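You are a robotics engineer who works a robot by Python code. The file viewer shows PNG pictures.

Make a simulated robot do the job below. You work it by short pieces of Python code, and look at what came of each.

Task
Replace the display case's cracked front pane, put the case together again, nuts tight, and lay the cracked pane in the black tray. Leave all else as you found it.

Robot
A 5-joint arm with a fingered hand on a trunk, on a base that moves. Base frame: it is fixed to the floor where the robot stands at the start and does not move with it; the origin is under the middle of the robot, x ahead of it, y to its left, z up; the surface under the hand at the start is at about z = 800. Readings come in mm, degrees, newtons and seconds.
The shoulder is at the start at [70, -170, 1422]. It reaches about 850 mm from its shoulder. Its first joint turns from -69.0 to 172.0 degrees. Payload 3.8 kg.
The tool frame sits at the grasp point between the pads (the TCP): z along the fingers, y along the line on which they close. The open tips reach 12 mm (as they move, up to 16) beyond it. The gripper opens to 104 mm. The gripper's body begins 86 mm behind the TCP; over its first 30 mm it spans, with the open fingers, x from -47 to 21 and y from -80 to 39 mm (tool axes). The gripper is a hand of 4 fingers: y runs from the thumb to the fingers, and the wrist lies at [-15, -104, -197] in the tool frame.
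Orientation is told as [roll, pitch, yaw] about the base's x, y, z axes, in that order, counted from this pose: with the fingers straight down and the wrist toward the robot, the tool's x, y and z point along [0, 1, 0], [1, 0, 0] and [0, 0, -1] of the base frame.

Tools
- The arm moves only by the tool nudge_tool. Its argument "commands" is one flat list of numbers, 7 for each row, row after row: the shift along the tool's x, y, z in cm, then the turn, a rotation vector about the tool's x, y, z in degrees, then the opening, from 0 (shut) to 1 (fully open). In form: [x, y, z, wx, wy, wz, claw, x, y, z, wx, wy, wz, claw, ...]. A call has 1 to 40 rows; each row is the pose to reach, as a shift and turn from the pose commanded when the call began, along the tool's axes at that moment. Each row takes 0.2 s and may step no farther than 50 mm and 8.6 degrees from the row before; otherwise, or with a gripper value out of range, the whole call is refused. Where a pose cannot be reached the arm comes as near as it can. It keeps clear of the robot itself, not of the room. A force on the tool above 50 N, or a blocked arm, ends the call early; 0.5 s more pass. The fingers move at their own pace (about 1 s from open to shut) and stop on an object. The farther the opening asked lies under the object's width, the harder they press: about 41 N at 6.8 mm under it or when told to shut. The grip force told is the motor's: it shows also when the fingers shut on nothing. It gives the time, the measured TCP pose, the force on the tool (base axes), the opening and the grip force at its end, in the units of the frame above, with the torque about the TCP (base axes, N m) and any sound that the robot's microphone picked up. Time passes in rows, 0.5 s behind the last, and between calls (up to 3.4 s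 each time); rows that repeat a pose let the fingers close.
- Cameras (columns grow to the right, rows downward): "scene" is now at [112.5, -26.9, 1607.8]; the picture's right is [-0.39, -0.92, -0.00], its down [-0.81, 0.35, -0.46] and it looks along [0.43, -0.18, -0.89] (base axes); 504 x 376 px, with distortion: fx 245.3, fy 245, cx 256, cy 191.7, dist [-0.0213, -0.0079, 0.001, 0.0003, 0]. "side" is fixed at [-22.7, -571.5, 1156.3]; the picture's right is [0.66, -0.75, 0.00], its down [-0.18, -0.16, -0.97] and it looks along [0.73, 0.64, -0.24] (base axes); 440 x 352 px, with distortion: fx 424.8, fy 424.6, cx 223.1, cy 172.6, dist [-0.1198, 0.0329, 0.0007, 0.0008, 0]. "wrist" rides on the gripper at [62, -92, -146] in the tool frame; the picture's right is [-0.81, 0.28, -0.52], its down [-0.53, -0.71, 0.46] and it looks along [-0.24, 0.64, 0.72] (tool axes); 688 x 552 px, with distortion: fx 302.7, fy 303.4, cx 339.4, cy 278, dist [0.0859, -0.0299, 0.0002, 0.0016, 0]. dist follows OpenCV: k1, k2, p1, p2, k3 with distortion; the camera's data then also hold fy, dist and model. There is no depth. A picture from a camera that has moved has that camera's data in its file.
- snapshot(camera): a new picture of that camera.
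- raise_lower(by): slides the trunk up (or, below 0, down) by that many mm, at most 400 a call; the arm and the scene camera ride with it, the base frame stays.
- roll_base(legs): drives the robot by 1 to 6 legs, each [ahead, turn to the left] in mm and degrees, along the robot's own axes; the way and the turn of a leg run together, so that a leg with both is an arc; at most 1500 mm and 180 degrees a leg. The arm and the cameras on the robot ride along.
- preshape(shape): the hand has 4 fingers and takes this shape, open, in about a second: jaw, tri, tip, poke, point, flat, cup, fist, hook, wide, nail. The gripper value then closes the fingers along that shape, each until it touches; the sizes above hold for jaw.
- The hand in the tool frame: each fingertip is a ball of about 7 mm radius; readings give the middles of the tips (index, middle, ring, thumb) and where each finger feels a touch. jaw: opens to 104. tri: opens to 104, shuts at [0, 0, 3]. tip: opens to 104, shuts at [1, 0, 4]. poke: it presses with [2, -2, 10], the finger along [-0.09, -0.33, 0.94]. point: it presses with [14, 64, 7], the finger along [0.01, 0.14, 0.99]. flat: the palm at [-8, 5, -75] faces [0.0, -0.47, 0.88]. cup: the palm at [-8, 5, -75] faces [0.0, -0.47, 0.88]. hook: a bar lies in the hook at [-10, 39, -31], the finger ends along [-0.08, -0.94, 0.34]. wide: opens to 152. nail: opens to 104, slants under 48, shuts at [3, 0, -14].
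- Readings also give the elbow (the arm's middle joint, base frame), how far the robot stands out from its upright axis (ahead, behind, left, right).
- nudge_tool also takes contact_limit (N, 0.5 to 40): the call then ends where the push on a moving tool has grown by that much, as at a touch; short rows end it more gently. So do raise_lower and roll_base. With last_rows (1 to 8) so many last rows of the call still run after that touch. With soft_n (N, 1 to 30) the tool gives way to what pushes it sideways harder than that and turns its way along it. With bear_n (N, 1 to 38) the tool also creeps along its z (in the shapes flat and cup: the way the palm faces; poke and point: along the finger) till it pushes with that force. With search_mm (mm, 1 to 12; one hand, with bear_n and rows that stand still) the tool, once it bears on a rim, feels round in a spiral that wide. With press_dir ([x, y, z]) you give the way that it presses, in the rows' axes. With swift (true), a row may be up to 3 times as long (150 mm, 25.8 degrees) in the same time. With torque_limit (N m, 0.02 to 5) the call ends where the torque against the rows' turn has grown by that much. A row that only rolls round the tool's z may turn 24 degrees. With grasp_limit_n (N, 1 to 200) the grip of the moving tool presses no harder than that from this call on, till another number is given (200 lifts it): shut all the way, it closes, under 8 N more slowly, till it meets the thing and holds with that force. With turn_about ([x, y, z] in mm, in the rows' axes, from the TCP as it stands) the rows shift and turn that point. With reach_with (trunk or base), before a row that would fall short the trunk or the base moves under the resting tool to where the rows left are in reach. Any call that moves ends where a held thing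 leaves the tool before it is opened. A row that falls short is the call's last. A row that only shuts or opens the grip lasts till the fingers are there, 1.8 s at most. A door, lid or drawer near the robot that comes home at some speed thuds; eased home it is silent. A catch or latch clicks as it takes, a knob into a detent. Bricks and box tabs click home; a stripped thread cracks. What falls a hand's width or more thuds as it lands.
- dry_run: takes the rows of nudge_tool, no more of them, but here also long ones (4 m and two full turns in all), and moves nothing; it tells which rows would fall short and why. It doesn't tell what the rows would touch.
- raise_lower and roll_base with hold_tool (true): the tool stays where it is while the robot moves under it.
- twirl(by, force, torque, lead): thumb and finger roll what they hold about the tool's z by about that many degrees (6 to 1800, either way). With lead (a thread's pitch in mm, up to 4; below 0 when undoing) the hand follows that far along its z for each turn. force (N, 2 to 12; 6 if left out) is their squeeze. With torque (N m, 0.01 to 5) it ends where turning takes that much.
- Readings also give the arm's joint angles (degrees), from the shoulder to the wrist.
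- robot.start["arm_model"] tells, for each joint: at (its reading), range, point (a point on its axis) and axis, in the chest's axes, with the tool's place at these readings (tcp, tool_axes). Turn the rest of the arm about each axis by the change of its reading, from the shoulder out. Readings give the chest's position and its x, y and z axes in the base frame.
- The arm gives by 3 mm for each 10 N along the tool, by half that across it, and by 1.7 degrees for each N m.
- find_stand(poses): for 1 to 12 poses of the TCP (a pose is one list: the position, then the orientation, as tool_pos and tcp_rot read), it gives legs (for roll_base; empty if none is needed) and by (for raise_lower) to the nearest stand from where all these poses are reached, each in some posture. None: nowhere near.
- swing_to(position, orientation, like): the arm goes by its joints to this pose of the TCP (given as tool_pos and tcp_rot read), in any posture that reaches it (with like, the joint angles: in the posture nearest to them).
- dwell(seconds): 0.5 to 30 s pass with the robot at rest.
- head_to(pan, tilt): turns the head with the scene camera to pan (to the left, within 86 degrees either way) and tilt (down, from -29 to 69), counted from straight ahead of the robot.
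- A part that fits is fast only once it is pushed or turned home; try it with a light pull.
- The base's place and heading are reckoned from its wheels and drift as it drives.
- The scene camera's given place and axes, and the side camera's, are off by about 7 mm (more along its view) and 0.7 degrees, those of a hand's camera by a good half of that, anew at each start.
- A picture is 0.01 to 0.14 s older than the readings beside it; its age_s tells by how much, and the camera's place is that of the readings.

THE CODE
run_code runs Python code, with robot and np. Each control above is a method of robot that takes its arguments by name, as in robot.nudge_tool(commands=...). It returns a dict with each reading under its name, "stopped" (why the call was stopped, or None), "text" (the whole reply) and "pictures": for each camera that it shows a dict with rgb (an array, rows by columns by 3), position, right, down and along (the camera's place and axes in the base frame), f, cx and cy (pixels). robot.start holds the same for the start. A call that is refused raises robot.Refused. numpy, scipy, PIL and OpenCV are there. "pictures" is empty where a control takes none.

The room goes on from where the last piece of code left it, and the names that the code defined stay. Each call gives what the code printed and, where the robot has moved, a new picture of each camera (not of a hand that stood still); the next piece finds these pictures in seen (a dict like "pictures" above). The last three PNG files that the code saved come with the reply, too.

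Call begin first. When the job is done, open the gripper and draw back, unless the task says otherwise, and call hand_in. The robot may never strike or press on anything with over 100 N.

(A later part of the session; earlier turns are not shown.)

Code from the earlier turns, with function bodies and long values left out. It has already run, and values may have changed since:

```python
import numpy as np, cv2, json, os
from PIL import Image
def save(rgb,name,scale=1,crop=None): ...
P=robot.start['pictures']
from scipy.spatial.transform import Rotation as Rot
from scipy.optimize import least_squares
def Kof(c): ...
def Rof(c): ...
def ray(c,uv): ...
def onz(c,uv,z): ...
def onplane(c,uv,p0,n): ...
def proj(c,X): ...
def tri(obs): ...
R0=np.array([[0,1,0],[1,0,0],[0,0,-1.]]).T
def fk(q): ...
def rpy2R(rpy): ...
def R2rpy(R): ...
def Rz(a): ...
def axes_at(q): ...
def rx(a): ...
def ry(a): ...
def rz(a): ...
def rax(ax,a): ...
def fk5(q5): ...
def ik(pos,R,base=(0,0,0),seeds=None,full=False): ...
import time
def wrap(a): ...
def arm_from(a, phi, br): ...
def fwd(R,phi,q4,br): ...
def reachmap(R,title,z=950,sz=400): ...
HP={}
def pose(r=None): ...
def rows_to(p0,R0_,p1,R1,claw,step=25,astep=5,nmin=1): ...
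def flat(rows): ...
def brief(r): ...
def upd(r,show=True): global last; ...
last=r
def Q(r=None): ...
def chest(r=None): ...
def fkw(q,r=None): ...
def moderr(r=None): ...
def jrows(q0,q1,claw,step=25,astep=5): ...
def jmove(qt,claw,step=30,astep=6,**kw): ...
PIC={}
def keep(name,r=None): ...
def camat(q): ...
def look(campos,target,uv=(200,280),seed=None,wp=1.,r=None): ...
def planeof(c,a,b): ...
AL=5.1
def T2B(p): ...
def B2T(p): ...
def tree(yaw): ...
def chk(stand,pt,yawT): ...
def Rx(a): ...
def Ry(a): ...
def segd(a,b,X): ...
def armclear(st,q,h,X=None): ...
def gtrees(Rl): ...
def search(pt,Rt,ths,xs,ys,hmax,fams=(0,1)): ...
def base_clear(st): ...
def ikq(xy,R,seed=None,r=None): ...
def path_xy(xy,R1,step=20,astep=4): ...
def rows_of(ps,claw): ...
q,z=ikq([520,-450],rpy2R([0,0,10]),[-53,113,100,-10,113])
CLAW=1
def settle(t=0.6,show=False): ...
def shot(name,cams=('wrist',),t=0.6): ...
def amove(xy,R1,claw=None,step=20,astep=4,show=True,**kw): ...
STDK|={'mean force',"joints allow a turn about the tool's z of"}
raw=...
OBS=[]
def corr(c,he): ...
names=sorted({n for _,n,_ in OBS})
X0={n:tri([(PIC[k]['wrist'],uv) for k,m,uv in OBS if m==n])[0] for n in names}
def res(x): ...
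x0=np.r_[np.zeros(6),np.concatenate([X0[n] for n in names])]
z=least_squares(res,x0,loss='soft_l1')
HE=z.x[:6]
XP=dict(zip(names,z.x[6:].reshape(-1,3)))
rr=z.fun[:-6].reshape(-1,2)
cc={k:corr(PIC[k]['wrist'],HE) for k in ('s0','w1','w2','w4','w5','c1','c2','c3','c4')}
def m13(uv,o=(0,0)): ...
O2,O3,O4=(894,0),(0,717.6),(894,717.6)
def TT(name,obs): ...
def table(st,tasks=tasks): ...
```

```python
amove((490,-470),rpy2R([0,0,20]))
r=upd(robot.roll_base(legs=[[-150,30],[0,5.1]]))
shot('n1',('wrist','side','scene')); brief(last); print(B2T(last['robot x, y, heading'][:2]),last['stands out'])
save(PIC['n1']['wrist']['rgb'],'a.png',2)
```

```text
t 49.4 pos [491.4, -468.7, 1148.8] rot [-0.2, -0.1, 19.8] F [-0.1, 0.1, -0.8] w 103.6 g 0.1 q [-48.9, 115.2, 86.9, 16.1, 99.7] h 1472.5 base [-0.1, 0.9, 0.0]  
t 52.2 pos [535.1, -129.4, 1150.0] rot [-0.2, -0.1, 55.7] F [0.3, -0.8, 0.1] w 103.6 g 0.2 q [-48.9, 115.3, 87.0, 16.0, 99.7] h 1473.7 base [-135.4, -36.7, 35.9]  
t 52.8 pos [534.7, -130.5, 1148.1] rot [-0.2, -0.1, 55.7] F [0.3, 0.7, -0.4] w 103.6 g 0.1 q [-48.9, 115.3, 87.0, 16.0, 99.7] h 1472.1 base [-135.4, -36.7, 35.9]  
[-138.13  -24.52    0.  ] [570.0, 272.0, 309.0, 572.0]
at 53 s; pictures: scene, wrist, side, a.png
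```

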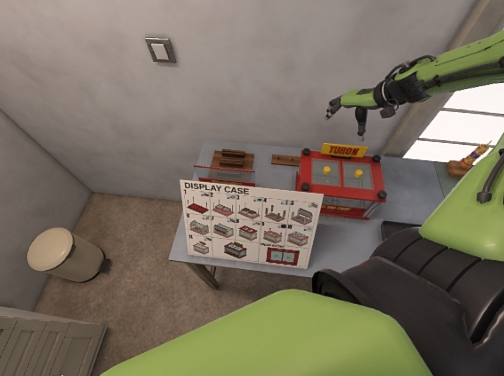

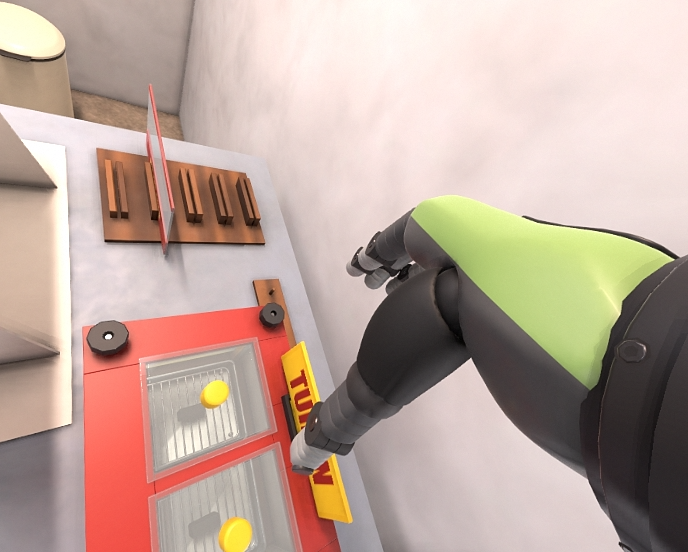

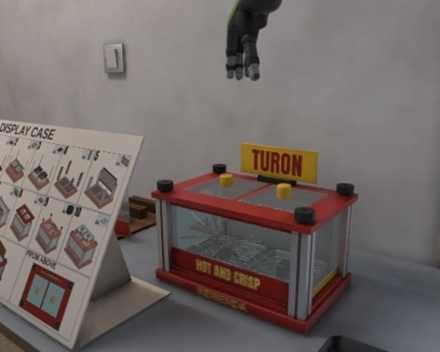

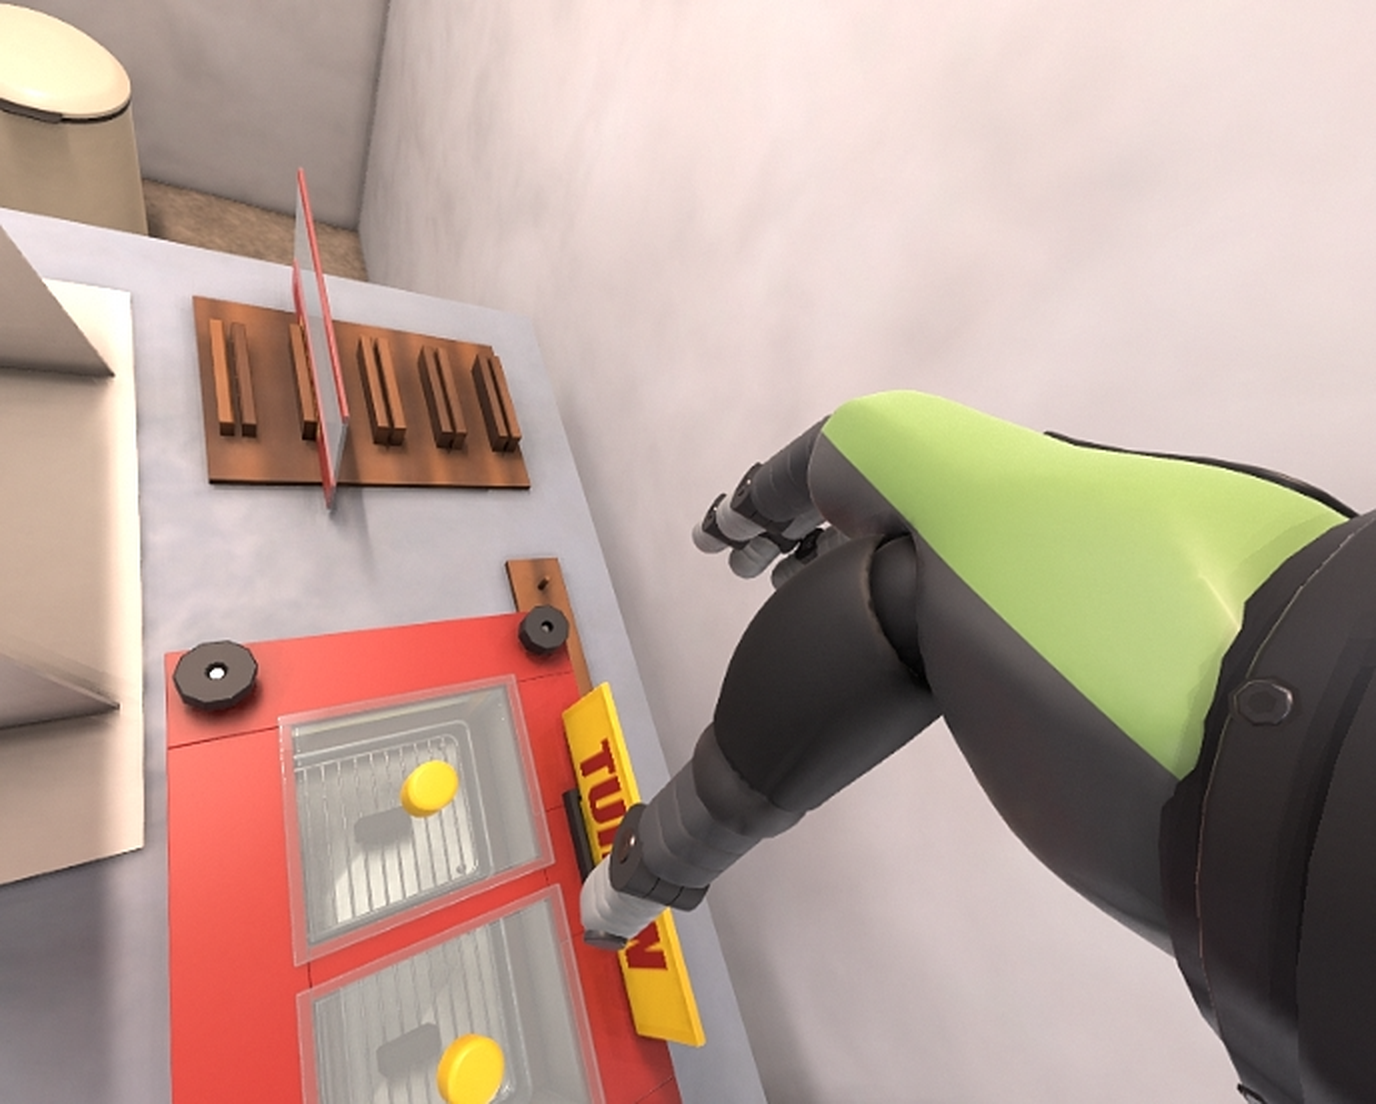

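```python
def tcp(r=None):
    r=r or last; p,R=pose(r); pm,Rm=fkw(Q(r),r); return (p+pm)/2,R
def zmove(z,show=False,**kw):
    d=z-tcp()[0][2]
    if abs(d)<0.15: return last
    return upd(robot.raise_lower(by=float(d),**kw),show)
def up_left(): return last['trunk travel left (down, up)'][1]
def goto(pos,R1,zmin=None,claw=None,step=20,astep=4,show=True,**kw):
    """travel: path stays above zmin, then trunk to pos z"""
    pos=np.array(pos,float); z0=tcp()[0][2]
    zmin=min(z0,pos[2]) if zmin is None else zmin
    for it in range(8):
        qs,ps=path_xy(pos,R1,step,astep); zs=np.array([p[2] for p,_ in ps])
        need=zmin-zs.min()
        if need>up_left()+2: raise RuntimeError(f'need {need} left {up_left()}')
        break
    if need>0.5: upd(robot.raise_lower(by=float(min(need,up_left()))),False); settle(.5)
    r=amove(pos,R1,claw,step,astep,False,**kw)
    if r['stopped']: brief(r); return r
    settle(.5); r=zmove(pos[2]); 
    if r['stopped']: brief(r); return r
    return settle(.5,show)
def RT(yaw,roll=0,pitch=0): return rpy2R([0,0,yaw+AL]) if roll==0 and pitch==0 else Rz(AL)@Rx(roll)@Ry(pitch)@Rz(yaw)@R0
for nm,p,yaw in (('n2',(500,-200,1090),40),('n3',(440,-250,1060),80),('n4',(490,-330,1075),30),('n5',(430,-390,1035),50),('n6',(520,-380,1060),75)):
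    goto(T2B(p),RT(yaw),zmin=1060 if nm!='n6' else 1050); shot(nm,('wrist','side'))
save(np.vstack([np.hstack([PIC[k]['wrist']['rgb'][:,:500] for k in ks]) for ks in (('n1','n2','n3'),('n4','n5','n6'))]),'a.png',1.2)
```

```text
t 55.8 pos [517.4, -154.9, 1090.5] rot [0.0, -0.1, 45.1] F [0.6, -0.6, -0.1] w 103.6 g 0.2 q [-51.2, 109.7, 91.6, 4.4, 102.4] h 1456.3 base [-135.4, -36.7, 35.9]  
t 60.7 pos [463.2, -209.9, 1058.3] rot [0.0, 0.1, 85.0] F [1.1, -0.9, -0.3] w 103.6 g 0.1 q [-56.0, 105.1, 78.7, 39.4, 64.1] h 1446.1 base [-135.4, -36.7, 35.9]  
t 67.7 pos [516.9, -287.1, 1075.1] rot [-0.1, 0.0, 35.1] F [-0.3, -0.5, 0.0] w 103.6 g 0.1 q [-52.9, 95.0, 77.3, 12.2, 95.6] h 1486.8 base [-135.4, -36.7, 35.9]  
Traceback (most recent call last):
  File "code26", line 26, in <module>
    goto(T2B(p),RT(yaw),zmin=1060 if nm!='n6' else 1050); shot(nm,('wrist','side'))
    ~~~~^^^^^^^^^^^^^^^^^^^^^^^^^^^^^^^^^^^^^^^^^^^^^^^^
  File "code26", line 16, in goto
    if need>up_left()+2: raise RuntimeError(f'need {need} left {up_left()}')
                         ^^^^^^^^^^^^^^^^^^^^^^^^^^^^^^^^^^^^^^^^^^^^^^^^^^^
RuntimeError: need 6.970313879191053 left 0.0
at 68 s; pictures: scene, wrist, side
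```

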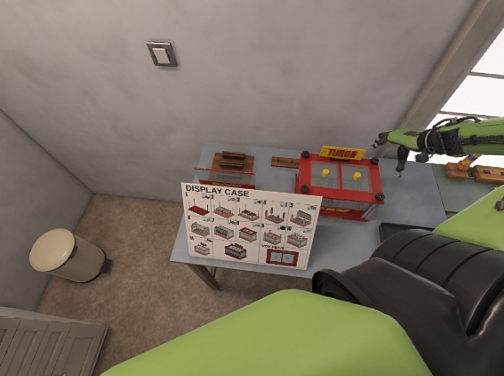

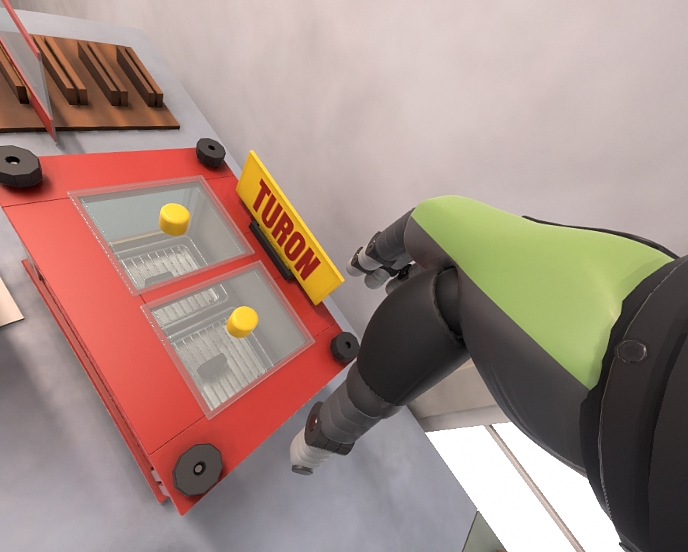

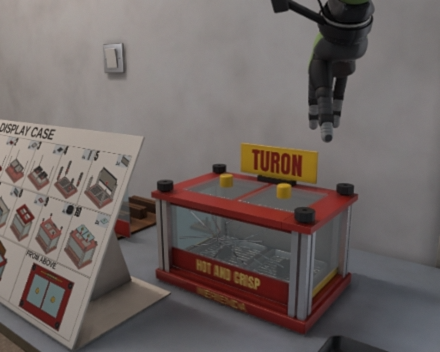

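```python
for nm,p,yaw in (('n5',(440,-420,1020),50),('n6',(500,-420,1050),70)):
    goto(T2B(p),RT(yaw),zmin=1020); shot(nm,('wrist','side'))
save(np.vstack([np.hstack([PIC[k]['wrist']['rgb'][:,:500] for k in ks]) for ks in (('n1','n2','n3'),('n4','n5','n6'))]),'a.png',1.2)
```

```text
t 72.7 pos [476.0, -380.4, 1020.2] rot [0.1, -0.1, 55.2] F [-0.6, -0.1, 0.9] w 103.6 g 0.0 q [-54.8, 88.5, 57.8, 43.9, 72.7] h 1433.4 base [-135.4, -36.7, 35.9]  
Traceback (most recent call last):
  File "code27", line 3, in <module>
    goto(T2B(p),RT(yaw),zmin=1020); shot(nm,('wrist','side'))
    ~~~~^^^^^^^^^^^^^^^^^^^^^^^^^^
  File "code26", line 19, in goto
    r=amove(pos,R1,claw,step,astep,False,**kw)
  File "code22", line 12, in amove
    r=upd(robot.nudge_tool(commands=flat(rows_of(ps[:39],claw)),**kw),show and len(ps)<=39)
          ~~~~~~~~~~~~~~~~^^^^^^^^^^^^^^^^^^^^^^^^^^^^^^^^^^^^^^^^^^^
Refused: row 5 steps farther than a row can; nothing moved
at 73 s; pictures: scene, wrist, side
```

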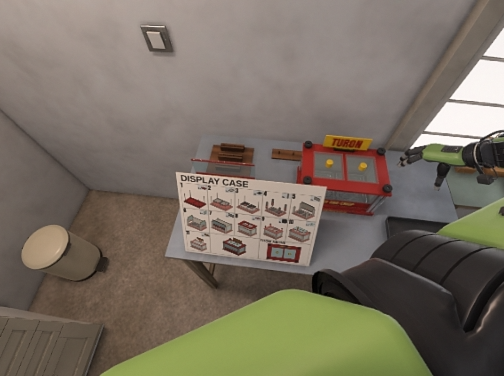

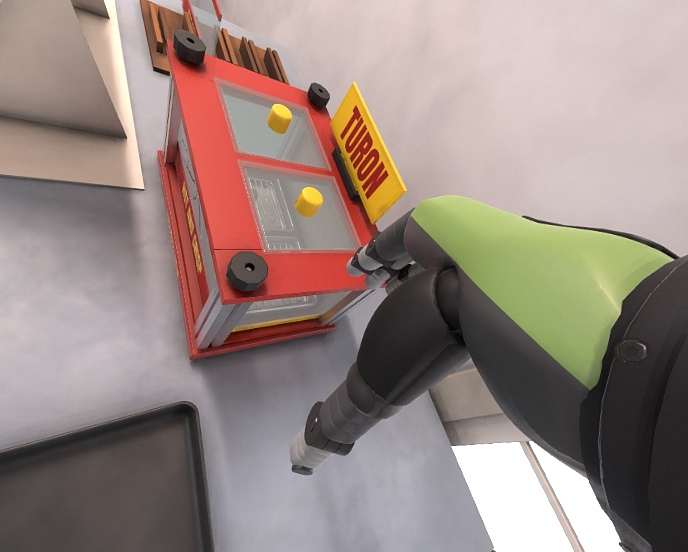

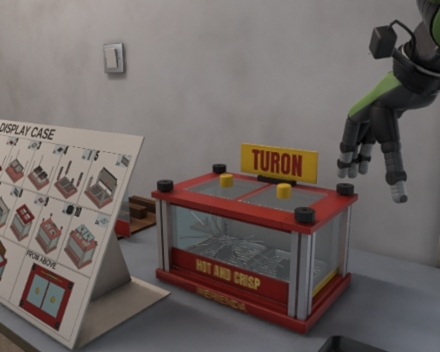

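```python
_path_xy=path_xy
def path_xy(xy,R1,step=20,astep=4):
    qs,ps=_path_xy(xy,R1,step,astep)
    m=max(np.linalg.norm(b[0]-a[0]) for a,b in zip(ps,ps[1:]))
    if m>45: raise RuntimeError(f'steep path {m}')
    return qs,ps
goto(T2B((440,-300,1030)),RT(50),zmin=1020); shot('n6',('wrist','side'))
from scipy.ndimage import map_coordinates
def fproj(c,X):
    Y=(np.atleast_2d(X)-c['position'])@Rof(c).T; x=Y[:,0]/Y[:,2]; y=Y[:,1]/Y[:,2]; k1,k2,p1,p2,k3=c['dist']; r2=x*x+y*y; s=1+k1*r2+k2*r2*r2
    uv=np.c_[c['f']*(x*s+2*p1*x*y+p2*(r2+2*x*x))+c['cx'],c['fy']*(y*s+p1*(r2+2*y*y)+2*p2*x*y)+c['cy']]
    uv[(Y[:,2]<10)|(r2>2.6)]=-1e3; return uv
def box(x0,x1,y0,y1,z0,z1):
    b=np.array([[x0,y0],[x1,y0],[x1,y1],[x0,y1]]); return np.r_[np.c_[b,[z0]*4],np.c_[b,[z1]*4]]
def cyl(x,y,r,z0,z1,N=20):
    a=np.arange(N)*2*np.pi/N; b=np.c_[x+r*np.cos(a),y+r*np.sin(a)]; return np.r_[np.c_[b,[z0]*N],np.c_[b,[z1]*N]]
def sil(V,o):
    N=len(V)//2; ctr=V.mean(0); up=V[N]-V[0]
    top=(o-V[N])@up>0; bot=(o-V[0])@up<0; side=[]
    for i in range(N):
        n=np.cross(V[(i+1)%N]-V[i],up); n*=np.sign(n@(V[i]-ctr)); side.append((o-V[i])@n>0)
    E=[]
    for i in range(N):
        j=(i+1)%N
        if side[i]!=bot: E.append((i,j))
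        if side[i]!=top: E.append((N+i,N+j))
        if side[i]!=side[j]: E.append((j,N+j))
    return E
def cls(rgb,kind):
    r,g,b=rgb[...,0],rgb[...,1],rgb[...,2]
    if kind=='red': return (r>1.55*g)&(r>1.5*b)&(r>55)&(g<1.45*b+12)
    if kind=='yel': return (r>1.8*b)&(g>1.5*b)&(r>g)&(g>.55*r)&(r>90)
    if kind=='blk': return (r<1.35*g+6)&(r<125)&(g<115)&(np.abs(g-b)<18)
    if kind=='any': return np.ones(r.shape,bool)
def gray(rgb): return (rgb.max(-1)-rgb.min(-1)<.28*rgb.max(-1))&(rgb.max(-1)>70)
HANDMASK=np.zeros((552,688),np.uint8)
cv2.fillPoly(HANDMASK,[np.array([(340,262),(372,226),(410,192),(470,188),(688,240),(688,552),(590,552),(560,470),(465,375),(400,420),(320,480),(284,478),(284,440),(345,360),(352,320),(372,298),(345,282)])],1)
def measure(c,V,kind,rng=4,outk=None,mask=None,sp=4):
    img=c['rgb'].astype(np.float32); S=[]
    for i,j in sil(V,c['position']):
        uv=fproj(c,V[[i,j]]); L=np.linalg.norm(V[i]-V[j]); n=max(1,int(L/sp))
        for t in (np.arange(n)+.5)/n:
            if L>20 and min(t,1-t)*L<2.5: continue
            S.append((i,j,t))
    S=np.array(S); I,J,t=S[:,0].astype(int),S[:,1].astype(int),S[:,2:3]
    X=V[I]*(1-t)+V[J]*t; uv=fproj(c,X); d=fproj(c,X+(V[J]-V[I])*1e-3)-uv
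    n=np.c_[d[:,1],-d[:,0]]; n/=np.linalg.norm(n,axis=1,keepdims=True)+1e-12
    inn=fproj(c,X+(V.mean(0)-X)*.01)-uv; n*=-np.sign((inn*n).sum(1))[:,None]
    H,W_=img.shape[:2]; ok=(uv[:,0]>8)&(uv[:,0]<W_-9)&(uv[:,1]>8)&(uv[:,1]<H-9)
    if mask is not None: ok&=mask[np.clip(uv[:,1],0,H-1).astype(int),np.clip(uv[:,0],0,W_-1).astype(int)]==0
    s=np.arange(-rng-2.5,rng+2.51,.25); out=[]
    pts=uv[:,None]+s[None,:,None]*n[:,None]
    prof=np.stack([map_coordinates(img[...,k],[pts[...,1],pts[...,0]],order=1,mode='nearest') for k in range(3)],-1)
    for m in np.nonzero(ok)[0]:
        pr=prof[m]; a,b=pr[:-20],pr[20:]
        good=cls(a,kind)&(~cls(b,kind) if kind!='any' else True)
        if outk is not None: good&=outk(b)
        if not good.any(): continue
        g=np.linalg.norm(pr[6:-14]-pr[14:-6],axis=1)*good*np.exp(-.5*(s[10:-10]/(rng*1.5))**2); k=int(np.argmax(g))
        if g[k]<15: continue
        dc=b[k]-a[k]; f=(pr[k:k+21]-a[k])@dc/(dc@dc); cr=np.nonzero((f[:-1]<.5)&(f[1:]>=.5))[0]
        if len(cr)!=1: continue
        e=s[k+cr[0]]+.25*(.5-f[cr[0]])/(f[cr[0]+1]-f[cr[0]])
        out.append((I[m],J[m],t[m,0],*(uv[m]+e*n[m]),*n[m]))
    return np.array(out).reshape(-1,7)
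DIM=dict(fa=91,fb=143,ft=8,ba=91,bb=143,bz1=-137,bz0=-150,sx=73,st=4,sy=75,sy0=0,sz0=8,sz1=64,na=75,nb=125,nr=15,nh=15,kLx=0,kLy=55,kRx=0,kRy=-55,kr=10,kz0=2,kz1=19)
def parts(d):
    Pp={'frame':(box(-d['fa'],d['fa'],-d['fb'],d['fb'],-d['ft'],0),'red',gray),'base':(box(-d['ba'],d['ba'],-d['bb'],d['bb'],d['bz0'],d['bz1']),'red',gray),
    'sign':(box(d['sx'],d['sx']+d['st'],d['sy0']-d['sy'],d['sy0']+d['sy'],d['sz0'],d['sz1']),'yel',None),
    'kL':(cyl(d['kLx'],d['kLy'],d['kr'],d['kz0'],d['kz1']),'yel',None),'kR':(cyl(d['kRx'],d['kRy'],d['kr'],d['kz0'],d['kz1']),'yel',None)}
    for n,sx,sy in (('FL',-1,1),('BL',1,1),('FR',-1,-1),('BR',1,-1)): Pp['n'+n]=(cyl(sx*d['na'],sy*d['nb'],d['nr'],0,d['nh']),'blk',lambda b:cls(b,'red'))
    return Pp
def place(V,cp): return V@Rot.from_euler('xyz',[*(cp[4:6] if len(cp)>4 else (0,0)),cp[3]],degrees=True).as_matrix().T+cp[:3]
def overlay(c,Vs,scale=2,pts=None,crop=None):
    im=cv2.resize(c['rgb'],None,fx=scale,fy=scale,interpolation=cv2.INTER_CUBIC)
    for V in Vs:
        for i,j in sil(V,c['position']):
            uv=fproj(c,V[i]+np.linspace(0,1,12)[:,None]*(V[j]-V[i]))
            if uv.min()>-900: cv2.polylines(im,[(((uv+.5)*scale-.5)*16).astype(np.int32)],False,(0,255,255),1,cv2.LINE_AA,4)
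    if pts is not None:
        for u in pts: cv2.circle(im,tuple((((u+.5)*scale-.5)*16).astype(int)),20,(0,255,0),-1,cv2.LINE_AA,4)
    if crop: im=im[crop[1]*scale:crop[3]*scale,crop[0]*scale:crop[2]*scale]
    return im
CP0=np.array([*T2B((485.3,-227.6,957.5)),4.35])
ims=[overlay(corr(PIC[k]['wrist'],HE),[place(v[0],CP0) for v in parts(DIM).values()],2,crop=(0,0,420,552)) for k in ('n4','n5')]
Image.fromarray(np.hstack(ims)).save('a.png')
```

```text
t 78.6 pos [465.3, -260.8, 1029.8] rot [0.0, 0.1, 54.9] F [0.0, -0.7, 0.4] w 103.6 g 0.1 q [-54.1, 92.8, 81.3, 20.1, 77.4] h 1463.6 base [-135.4, -36.7, 35.9]
at 79 s; pictures: scene, wrist, side, a.png
```

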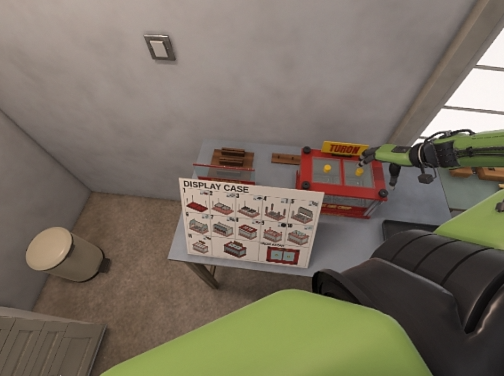

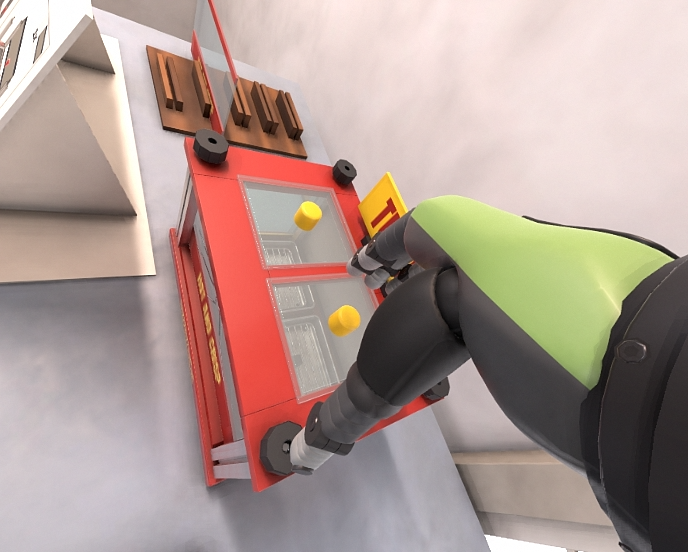

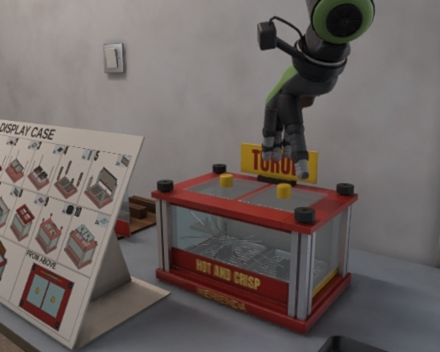

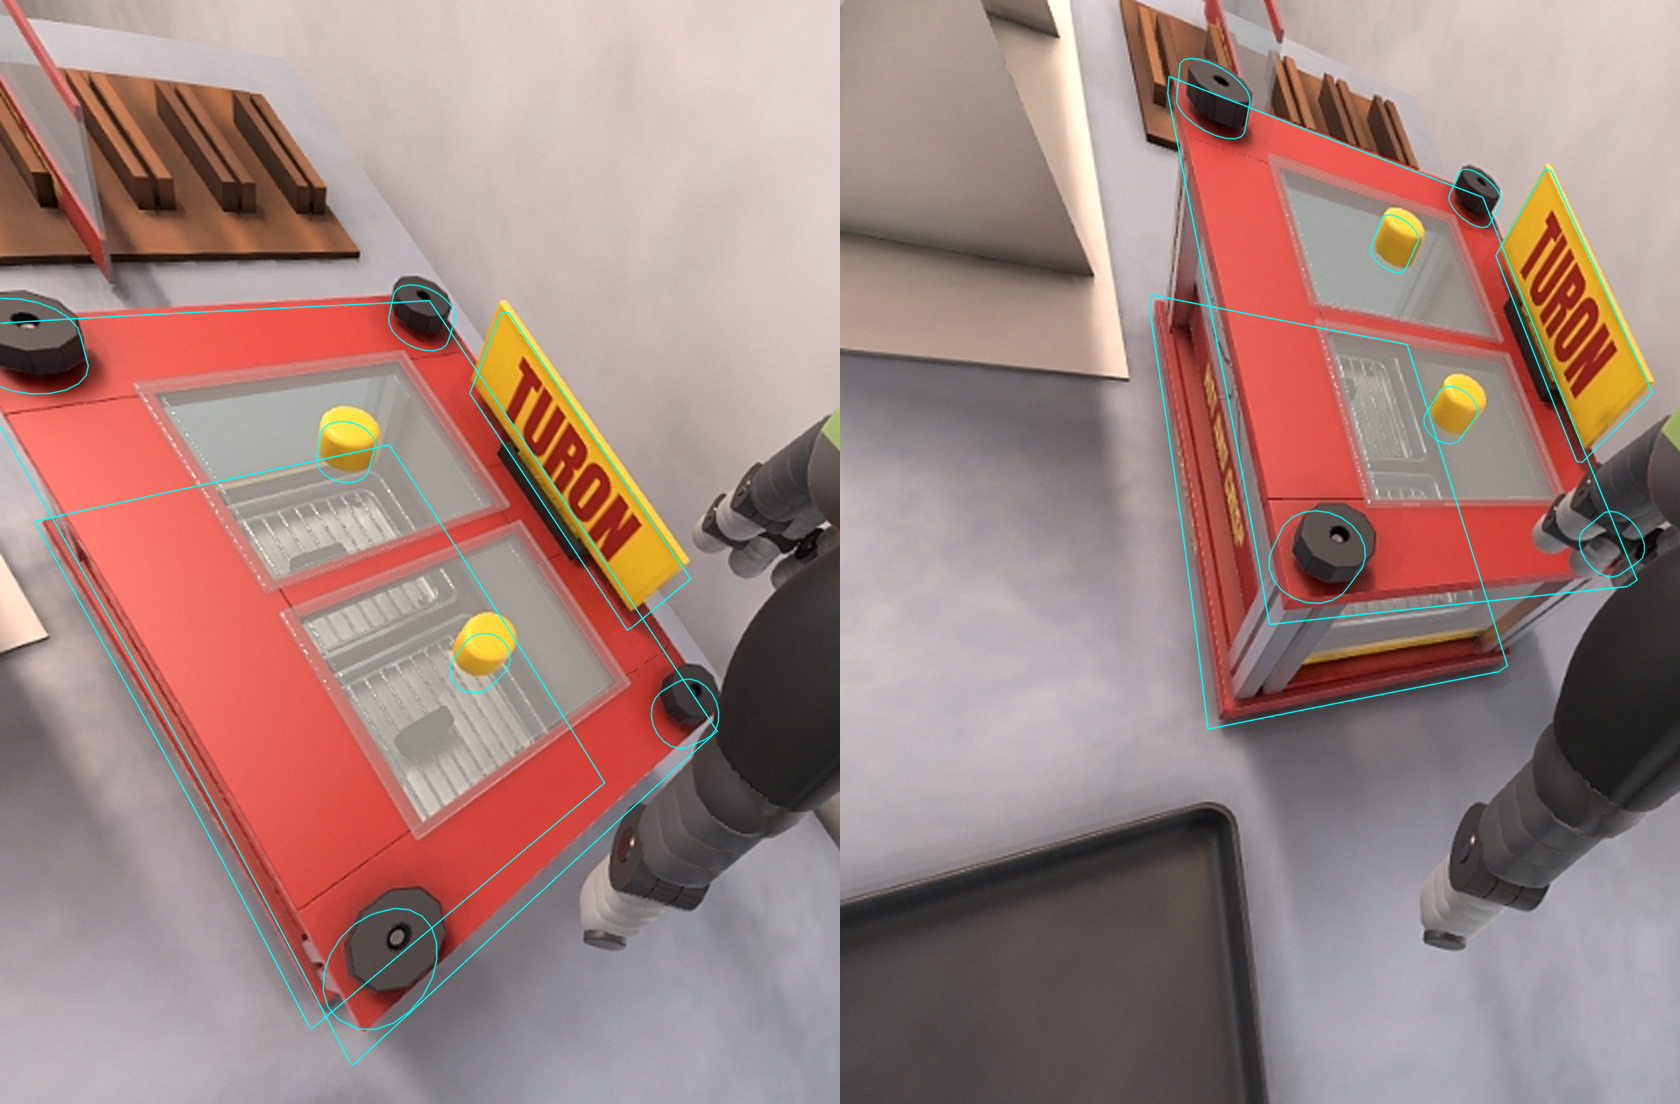

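```python
def camd(c,dl):
    d=dict(c); R=Rof(c)@Rot.from_rotvec(np.radians(dl[3:])).as_matrix().T; d['position']=c['position']+dl[:3]; d['right'],d['down'],d['along']=R; return d
def meas_parts(c,Pp,cp,rng,mask=HANDMASK,use=None):
    M={}
    for n,(V,kind,ok) in Pp.items():
        if use is not None and n not in use: continue
        Vw=place(V,cp); m=measure(c,Vw,kind,rng,ok,mask,sp=5)
        if n=='base' and len(m):
            m=m[(m[:,0]<4)&(m[:,1]<4)]
            o=c['position']; keep_=[]
            for a in m:
                mid=(Vw[int(a[0])]+Vw[int(a[1])])/2; nn=mid-Vw[:4].mean(0); keep_.append((o-mid)@nn>0)
            m=m[np.array(keep_,bool)] if len(m) else m
        if len(m): M[n]=m
    return M
def res_parts(c,Pp,cp,M):
    X=[];mm=[]
    for n,m in M.items():
        V=Pp[n][0]; t=m[:,2:3]; X.append(V[m[:,0].astype(int)]*(1-t)+V[m[:,1].astype(int)]*t); mm.append(m)
    if not X: return np.zeros(0)
    m=np.vstack(mm); return ((fproj(c,place(np.vstack(X),cp))-m[:,3:5])*m[:,5:7]).sum(1)
views=[('s0',0),('w1',0),('w5',0),('c1',0),('c2',0),('c3',0),('c4',0)]+[(f'n{i}',1) for i in range(1,7)]
dk=[k for k in DIM if k not in ('kz0',)]
from scipy.sparse import lil_matrix
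def unpack(x):
    d=dict(DIM); d.update(zip(dk,x[14:14+len(dk)])); return x[:6],x[6:14].reshape(2,4),d,x[14+len(dk):].reshape(-1,6)
xf=np.r_[HE,CP0,CP0+[4,2,0,0],[DIM[k] for k in dk],np.zeros(6*len(views))]
xprior=xf.copy()
t0=time.time()
for rng,sp_,sr_ in ((9,.3,.05),(6,.5,.08),(3,.5,.08),(2,.5,.08)):
    he,cps,d,dl=unpack(xf); Pp=parts(d)
    MM=[meas_parts(camd(corr(PIC[k]['wrist'],he),dl[i]),Pp,cps[s],rng) for i,(k,s) in enumerate(views)]
    def res(x):
        he,cps,d,dl=unpack(x); Pp=parts(d)
        return np.r_[np.concatenate([res_parts(camd(corr(PIC[k]['wrist'],he),dl[i]),Pp,cps[s],MM[i]) for i,(k,s) in enumerate(views)]),(dl[:,:3]/sp_).ravel()*1.5,(dl[:,3:]/sr_).ravel()*1.5,he[:3]/4,he[3:]/.4,(x[14:14+len(dk)]-xprior[14:14+len(dk)])/5]
    z=least_squares(res,xf,loss='cauchy',f_scale=max(.6,rng/4),max_nfev=12); xf=z.x
    n=sum(len(m) for M in MM for m in M.values()); print(rng,n,np.median(np.abs(z.fun[:n])),time.time()-t0)
he,cps,d,dl=unpack(xf); print('he',he,'\ncps',cps,'\n',{k:round(float(v),1) for k,v in d.items()}); print(dl)
ims=[overlay(camd(corr(PIC[views[i][0]]['wrist'],he),dl[i]),[place(v[0],cps[1]) for v in parts(d).values()],2,np.vstack(list(MM[i].values()))[:,3:5],crop=(0,0,420,552)) for i in (10,11)]
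Image.fromarray(np.hstack(ims)).save('a.png')
```

```text
9 3798 0.34182575641546964 6.795645236968994
6 3754 0.25668111068768606 14.154845476150513
3 3738 0.20266101506679884 21.20680570602417
2 3723 0.1819393499024209 29.85747218132019
he [-0.35 -1.1   0.   -0.13  0.21 -0.51] 
cps [[ 503.5  -181.81  964.13    4.9 ]
 [ 506.04 -176.21  964.75    5.26]] 
 {'fa': 91.0, 'fb': 140.4, 'ft': 11.5, 'ba': 89.8, 'bb': 143.0, 'bz1': -137.0, 'bz0': -160.2, 'sx': 73.1, 'st': 3.5, 'sy': 74.4, 'sy0': 0.3, 'sz0': 9.1, 'sz1': 62.3, 'na': 74.6, 'nb': 124.0, 'nr': 13.3, 'nh': 16.1, 'kLx': -0.0, 'kLy': 54.4, 'kRx': -0.1, 'kRy': -53.8, 'kr': 10.7, 'kz0': 2.0, 'kz1': 19.7}
[[ 1.26 -0.04  0.05  0.14  0.01  0.03]
 [-0.04 -0.02 -0.03 -0.02 -0.16  0.31]
 [-0.03  0.01 -0.    0.02 -0.01  0.12]
 [ 0.06  0.05 -0.07  0.01 -0.17 -0.03]
 [-0.01  0.   -0.55  0.18 -0.02  0.1 ]
 [-0.02  5.92  3.59 -0.84 -0.11 -0.01]
 [ 2.63 -0.    0.23  0.    0.44 -0.01]
 [-0.03 -0.01  0.04 -0.24  0.12 -0.01]
 [-0.05  0.08 -0.28  0.   -0.01  0.04]
 [ 0.03  0.01  0.11 -0.02 -0.1  -0.13]
 [-0.01 -0.02 -0.1   0.1  -0.01 -0.1 ]
 [ 2.25  0.86  2.78  0.    0.5  -0.01]
 [ 1.13 -0.16  0.04 -0.05  0.06  0.04]]
at 79 s; pictures: a.png
```

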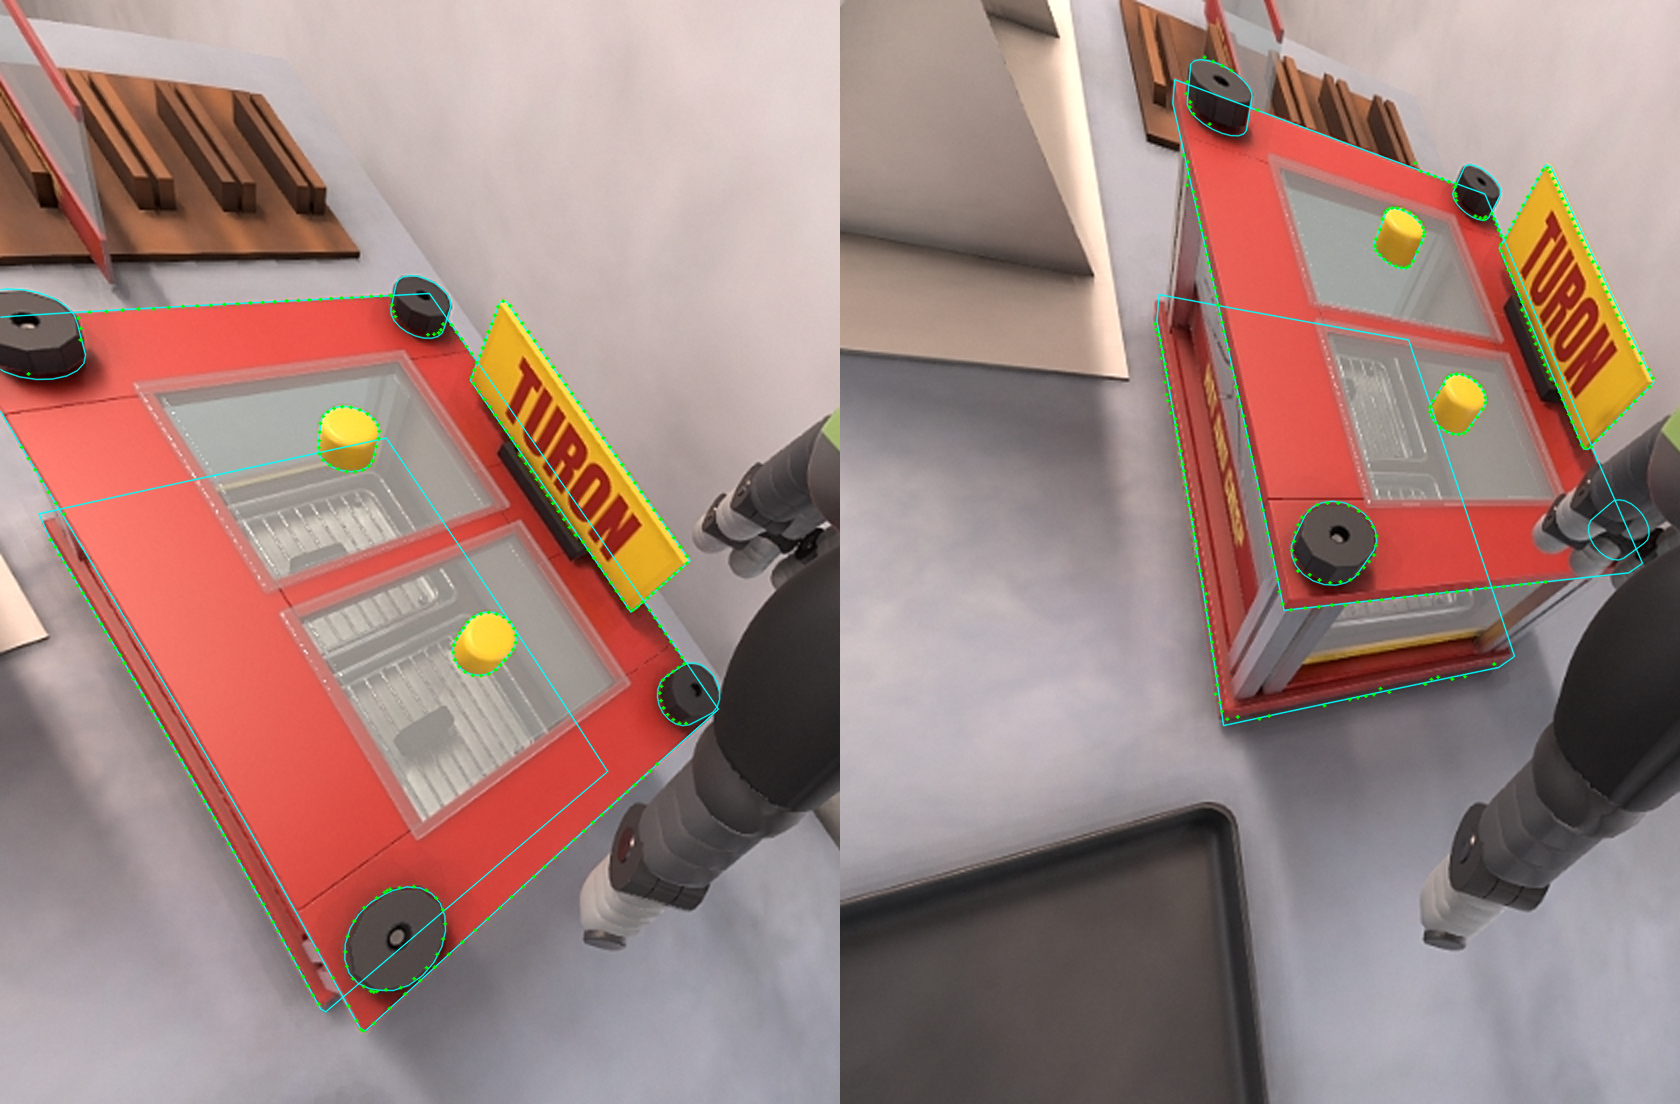

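```python
def rob(r,s): return np.sign(r)*s*np.sqrt(np.log1p((r/s)**2))
def corr(c,he):
    R=Rof(c); d=dict(c); R2=Rot.from_rotvec(np.radians(he[3:6])).as_matrix()@R
    d['position']=c['position']+R.T@he[:3]; d['right'],d['down'],d['along']=R2
    if len(he)>6: d['f']=c['f']*(1+he[6]/100); d['fy']=c['fy']*(1+he[6]/100); d['cx']=c['cx']+he[7]; d['cy']=c['cy']+he[8]
    return d
def unpack(x):
    d=dict(DIM); d.update(zip(dk,x[17:17+len(dk)])); return x[:9],x[9:17].reshape(2,4),d,x[17+len(dk):].reshape(-1,6)
xf=np.r_[xf[:6],0,0,0,xf[6:]]; xprior=xf.copy()
for rng,si in ((3,1e-3),(2,1e-3),(2,1)):
    he,cps,d,dl=unpack(xf); Pp=parts(d)
    MM=[meas_parts(camd(corr(PIC[k]['wrist'],he),dl[i]),Pp,cps[s],rng) for i,(k,s) in enumerate(views)]
    def res(x):
        he,cps,d,dl=unpack(x); Pp=parts(d)
        return np.r_[rob(np.concatenate([res_parts(camd(corr(PIC[k]['wrist'],he),dl[i]),Pp,cps[s],MM[i]) for i,(k,s) in enumerate(views)]),.7),(dl[:,:3]/.7).ravel(),(dl[:,3:]/.12).ravel(),he[:3]/4,he[3:6]/.4,he[6]/si,he[7:9]/2/si,(x[17:17+len(dk)]-xprior[17:17+len(dk)])/5]
    z=least_squares(res,xf,max_nfev=15,x_scale='jac'); xf=z.x
    n=sum(len(m) for M in MM for m in M.values()); print(rng,n,np.median(np.abs(z.fun[:n])),z.cost)
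    he,cps,d,dl=unpack(xf); print('he',he,'\ncps',cps,'\n',{k:round(float(v),1) for k,v in d.items()})
    if rng==2: print(dl)
    if si<1: xfix=xf.copy()
```

```text
3 3738 0.20077216068135317 331.2406735676138
he [-0.25 -0.69  1.22 -0.11  0.35 -0.48 -0.    0.   -0.  ] 
cps [[ 503.2  -181.97  962.63    4.9 ]
 [ 506.12 -175.93  962.87    5.34]] 
 {'fa': 91.2, 'fb': 140.7, 'ft': 11.3, 'ba': 90.0, 'bb': 141.2, 'bz1': -137.0, 'bz0': -159.8, 'sx': 73.1, 'st': 3.7, 'sy': 74.4, 'sy0': 0.3, 'sz0': 9.1, 'sz1': 62.3, 'na': 74.7, 'nb': 124.2, 'nr': 13.2, 'nh': 16.2, 'kLx': 0.0, 'kLy': 54.5, 'kRx': -0.0, 'kRy': -54.0, 'kr': 10.7, 'kz0': 2.0, 'kz1': 19.8}
2 3697 0.19024702412562322 288.49497763261536
he [-0.42 -0.52  1.32 -0.1   0.35 -0.48 -0.    0.   -0.  ] 
cps [[ 503.06 -181.93  962.36    4.88]
 [ 506.06 -176.01  962.6     5.33]] 
 {'fa': 91.2, 'fb': 140.7, 'ft': 11.2, 'ba': 90.1, 'bb': 140.8, 'bz1': -137.0, 'bz0': -159.5, 'sx': 73.2, 'st': 3.6, 'sy': 74.5, 'sy0': 0.3, 'sz0': 9.1, 'sz1': 62.4, 'na': 74.6, 'nb': 124.3, 'nr': 13.2, 'nh': 16.1, 'kLx': 0.0, 'kLy': 54.5, 'kRx': -0.0, 'kRy': -54.0, 'kr': 10.7, 'kz0': 2.0, 'kz1': 19.8}
[[ 0.36 -0.03  0.03  0.1  -0.05  0.  ]
 [-0.58 -0.22  0.19 -0.06 -0.09  0.11]
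 [-0.18 -0.14 -0.32  0.02 -0.05  0.04]
 [ 0.16 -0.17 -0.17  0.01 -0.12 -0.07]
 [-0.65  0.22 -0.25  0.11 -0.06  0.04]
 [ 0.23  0.34  0.4  -0.02 -0.08  0.02]
 [ 0.66  0.    0.12 -0.03  0.22 -0.07]
 [-0.35 -0.37 -0.08 -0.12  0.09 -0.  ]
 [-0.44  0.2  -0.55  0.02 -0.05  0.06]
 [-0.18 -0.1  -0.01 -0.02 -0.11 -0.11]
 [-0.38  0.04 -0.42  0.09 -0.08 -0.07]
 [ 0.83  0.52  1.27  0.08  0.16 -0.04]
 [ 0.52 -0.29 -0.21 -0.05 -0.03  0.06]]
2 3693 0.18753573932980658 285.85058149287386
he [-0.46 -0.68  1.11 -0.15  0.29 -0.49  0.05  0.33 -0.6 ] 
cps [[ 503.03 -181.95  962.02    4.87]
 [ 506.06 -176.03  962.36    5.32]] 
 {'fa': 91.1, 'fb': 140.8, 'ft': 11.2, 'ba': 90.0, 'bb': 140.6, 'bz1': -137.0, 'bz0': -159.9, 'sx': 73.2, 'st': 3.5, 'sy': 74.5, 'sy0': 0.2, 'sz0': 9.1, 'sz1': 62.6, 'na': 74.6, 'nb': 124.3, 'nr': 13.2, 'nh': 16.1, 'kLx': 0.0, 'kLy': 54.5, 'kRx': 0.0, 'kRy': -54.0, 'kr': 10.7, 'kz0': 2.0, 'kz1': 19.8}
[[ 0.39 -0.06 -0.09  0.09 -0.05  0.01]
 [-0.48 -0.13  0.11 -0.04 -0.08  0.09]
 [-0.18 -0.16 -0.31  0.03 -0.04  0.03]
 [ 0.1  -0.2  -0.14  0.   -0.11 -0.07]
 [-0.67  0.24 -0.16  0.11 -0.04  0.04]
 [ 0.18  0.29  0.44  0.   -0.07  0.02]
 [ 0.65  0.02  0.15 -0.03  0.23 -0.06]
 [-0.41 -0.39  0.04 -0.11  0.09 -0.01]
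 [-0.43  0.22 -0.5   0.02 -0.04  0.06]
 [-0.17 -0.16 -0.03 -0.01 -0.11 -0.1 ]
 [-0.38  0.04 -0.37  0.08 -0.07 -0.08]
 [ 0.84  0.58  1.09  0.07  0.13 -0.03]
 [ 0.56 -0.28 -0.23 -0.05 -0.02  0.06]]
at 79 s; pictures: none, as the robot has not moved
```

```python
HE,cps,DIM,_=unpack(xfix); HE=HE[:6].copy(); CP=cps[1].copy(); CP_start=cps[0].copy()
def C2B(p,cp=None): cp=CP if cp is None else cp; return place(np.array(p,float),cp)
def B2C(p,cp=None): cp=CP if cp is None else cp; return (np.array(p,float)-cp[:3])@Rz(cp[3])
def RC(yaw,roll=0,pitch=0): return Rz(CP[3])@Rx(roll)@Ry(pitch)@Rz(yaw)@R0
def grip(v,show=False,n=1,**kw):
    global CLAW
    CLAW=v; return upd(robot.nudge_tool(commands=[0,0,0,0,0,0,v]*n,**kw),show)
ims=[]
for sh in ('tri','tip'):
    upd(robot.preshape(shape=sh),False)
    for v in (1,.5,.35,.2,0):
        r=grip(v); print(sh,v,r['width'],r['grasp_force'],r['fingertips'])
        if v==.35: ims.append(r['pictures']['wrist']['rgb'][150:520,230:560]); ims.append(cv2.resize(r['pictures']['side']['rgb'][20:205,210:375],(330,370),interpolation=cv2.INTER_CUBIC))
save(np.hstack(ims),'a.png',1.4)
upd(robot.preshape(shape='tri')); grip(.45)
```

```text
tri 1 102.1 0.0 [[7.9, 59.1, 3.5], [-8.2, 58.8, 3.9], [-25.6, -6.7, -54.7], [-0.3, -60.7, 1.9]]
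tri 0.5 51.3 0.0 [[8.9, 32.9, 4.4], [-8.8, 33.3, 3.0], [-25.6, -6.7, -54.7], [0.3, -32.4, 3.5]]
tri 0.35 34.5 0.0 [[8.5, 26.0, 4.0], [-9.1, 25.2, 4.1], [-25.6, -6.7, -54.7], [0.2, -25.0, 2.7]]
Traceback (most recent call last):
  File "code31", line 14, in <module>
    if v==.35: ims.append(r['pictures']['wrist']['rgb'][150:520,230:560]); ims.append(cv2.resize(r['pictures']['side']['rgb'][20:205,210:375],(330,370),interpolation=cv2.INTER_CUBIC))
                          ~~~~~~~~~~~~~^^^^^^^^^
KeyError: 'wrist'
at 83 s; pictures: scene, wrist, side
```

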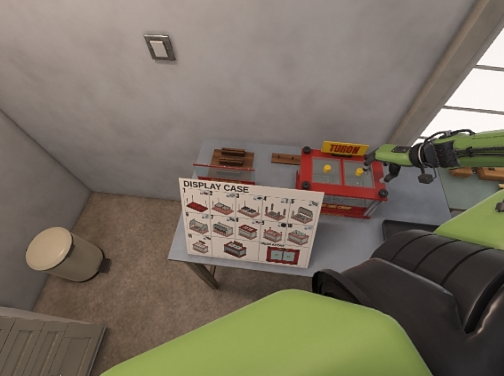

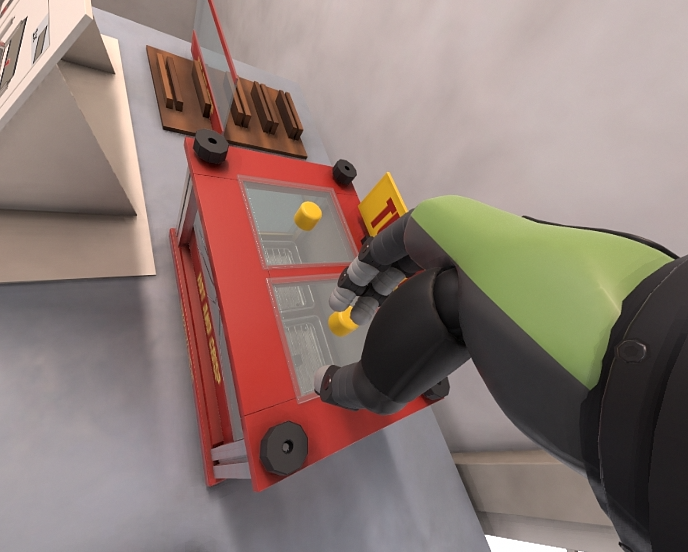

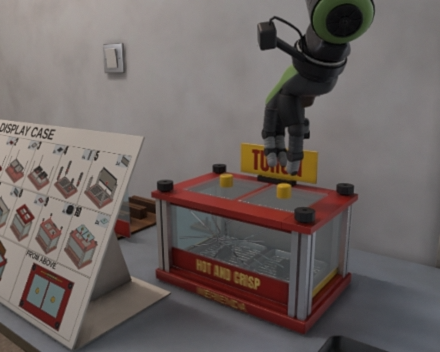

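```python
def prof(wps,seed=None):
    """z of the TCP at full trunk height along C-frame waypoints (x,y,yaw)"""
    q=Q() if seed is None else seed
    for x,y,yaw in wps:
        q,z=ikq(C2B((x,y,0)),RC(yaw),q); print((x,y,yaw),'zmax',round(z+up_left()),'q',q.round())
print('C of T pts',B2C(T2B((232,-345,800))),B2C(T2B((305,-220,800))))
prof([(0,-54,35),(-100,-54,35),(-145,-54,35),(-200,-90,35),(-255,-120,35),(0,54,35),(-145,30,35),(-200,0,35),(-255,-8,35)])
def fine(pos,R1,tol=.6,n=3,show=True):
    for i in range(n):
        p,R=tcp(); e=np.array(pos)-p; ea=np.degrees(Rot.from_matrix(R1@R.T).magnitude())
        if np.linalg.norm(e[:2])<tol and ea<.25: break
        pm,_=fkw(Q()); amove(pm+e,R1,show=False); settle(.5)
    if abs(pos[2]-tcp()[0][2])>tol: zmove(pos[2]); settle(.5)
    if show: print('C',B2C(tcp()[0]),'err',tcp()[0]-pos,'rot err',Rot.from_matrix(tcp()[1]@R1.T).as_rotvec(degrees=True))
grip(.45)
goto(C2B((0,-54,45)),RC(35),zmin=1005); fine(C2B((0,-54,45)),RC(35))
r=zmove(CP[2]+15.5,True,contact_limit=4); shot('l1',('wrist','side')); print(B2C(tcp()[0]))
def crops(name,wc=(230,200,470,460),sc=(150,130,370,260),out='a.png',ws=3):
    a=Image.fromarray(PIC[name]['wrist']['rgb']).crop(wc); a=a.resize((a.width*ws,a.height*ws),Image.LANCZOS); ims=[np.array(a)]
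    if 'side' in PIC[name]:
        b=Image.fromarray(PIC[name]['side']['rgb']).crop(sc); s=min(a.height/b.height,5); b=np.array(b.resize((int(b.width*s),int(b.height*s)),Image.LANCZOS)); ims.append(np.pad(b,((0,a.height-b.shape[0]),(0,0),(0,0))))
    Image.fromarray(np.hstack(ims)).save(out)
crops('l1')
```

```text
C of T pts [-256.9  -123.68 -162.6 ] [-183.4     1.02 -162.6 ]
(0, -54, 35) zmax 1085 q [-53. 100.  85.   8.  96.]
(-100, -54, 35) zmax 1012 q [-53.  83.  95.  -3.  80.]
(-145, -54, 35) zmax 985 q [-54.  75.  98.  -5.  71.]
(-200, -90, 35) zmax 939 q [-54.  63.  92.   1.  59.]
(-255, -120, 35) zmax 903 q [-55.  54.  85.   8.  50.]
(0, 54, 35) zmax 1122 q [-52. 114.  99.  -6. 110.]
(-145, 30, 35) zmax 1035 q [-53.  84. 115. -23.  81.]
(-200, 0, 35) zmax 984 q [-54.  67. 112. -19.  64.]
(-255, -8, 35) zmax 946 q [-55.  54. 109. -16.  50.]
t 88.3 pos [511.7, -230.8, 1005.9] rot [-0.2, 0.1, 40.4] F [-0.4, -0.2, 0.1] w 44.6 g 0.1 q [-52.7, 99.6, 84.6, 8.1, 95.9] h 1410.3 base [-135.4, -36.7, 35.9]  
C [  0.44 -53.84  45.3 ] err [0.42 0.2  0.3 ] rot err [-0.22 -0.05 -0.13]
t 93.8 pos [511.5, -231.0, 978.8] rot [0.3, 0.0, 40.3] F [0.0, -0.2, 0.4] w 44.6 g 0.0 q [-52.5, 99.6, 84.4, 8.5, 96.1] h 1380.1 base [-135.4, -36.7, 35.9]  
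[  0.29 -55.33  16.11]
at 94 s; pictures: scene, wrist, side, a.png
```

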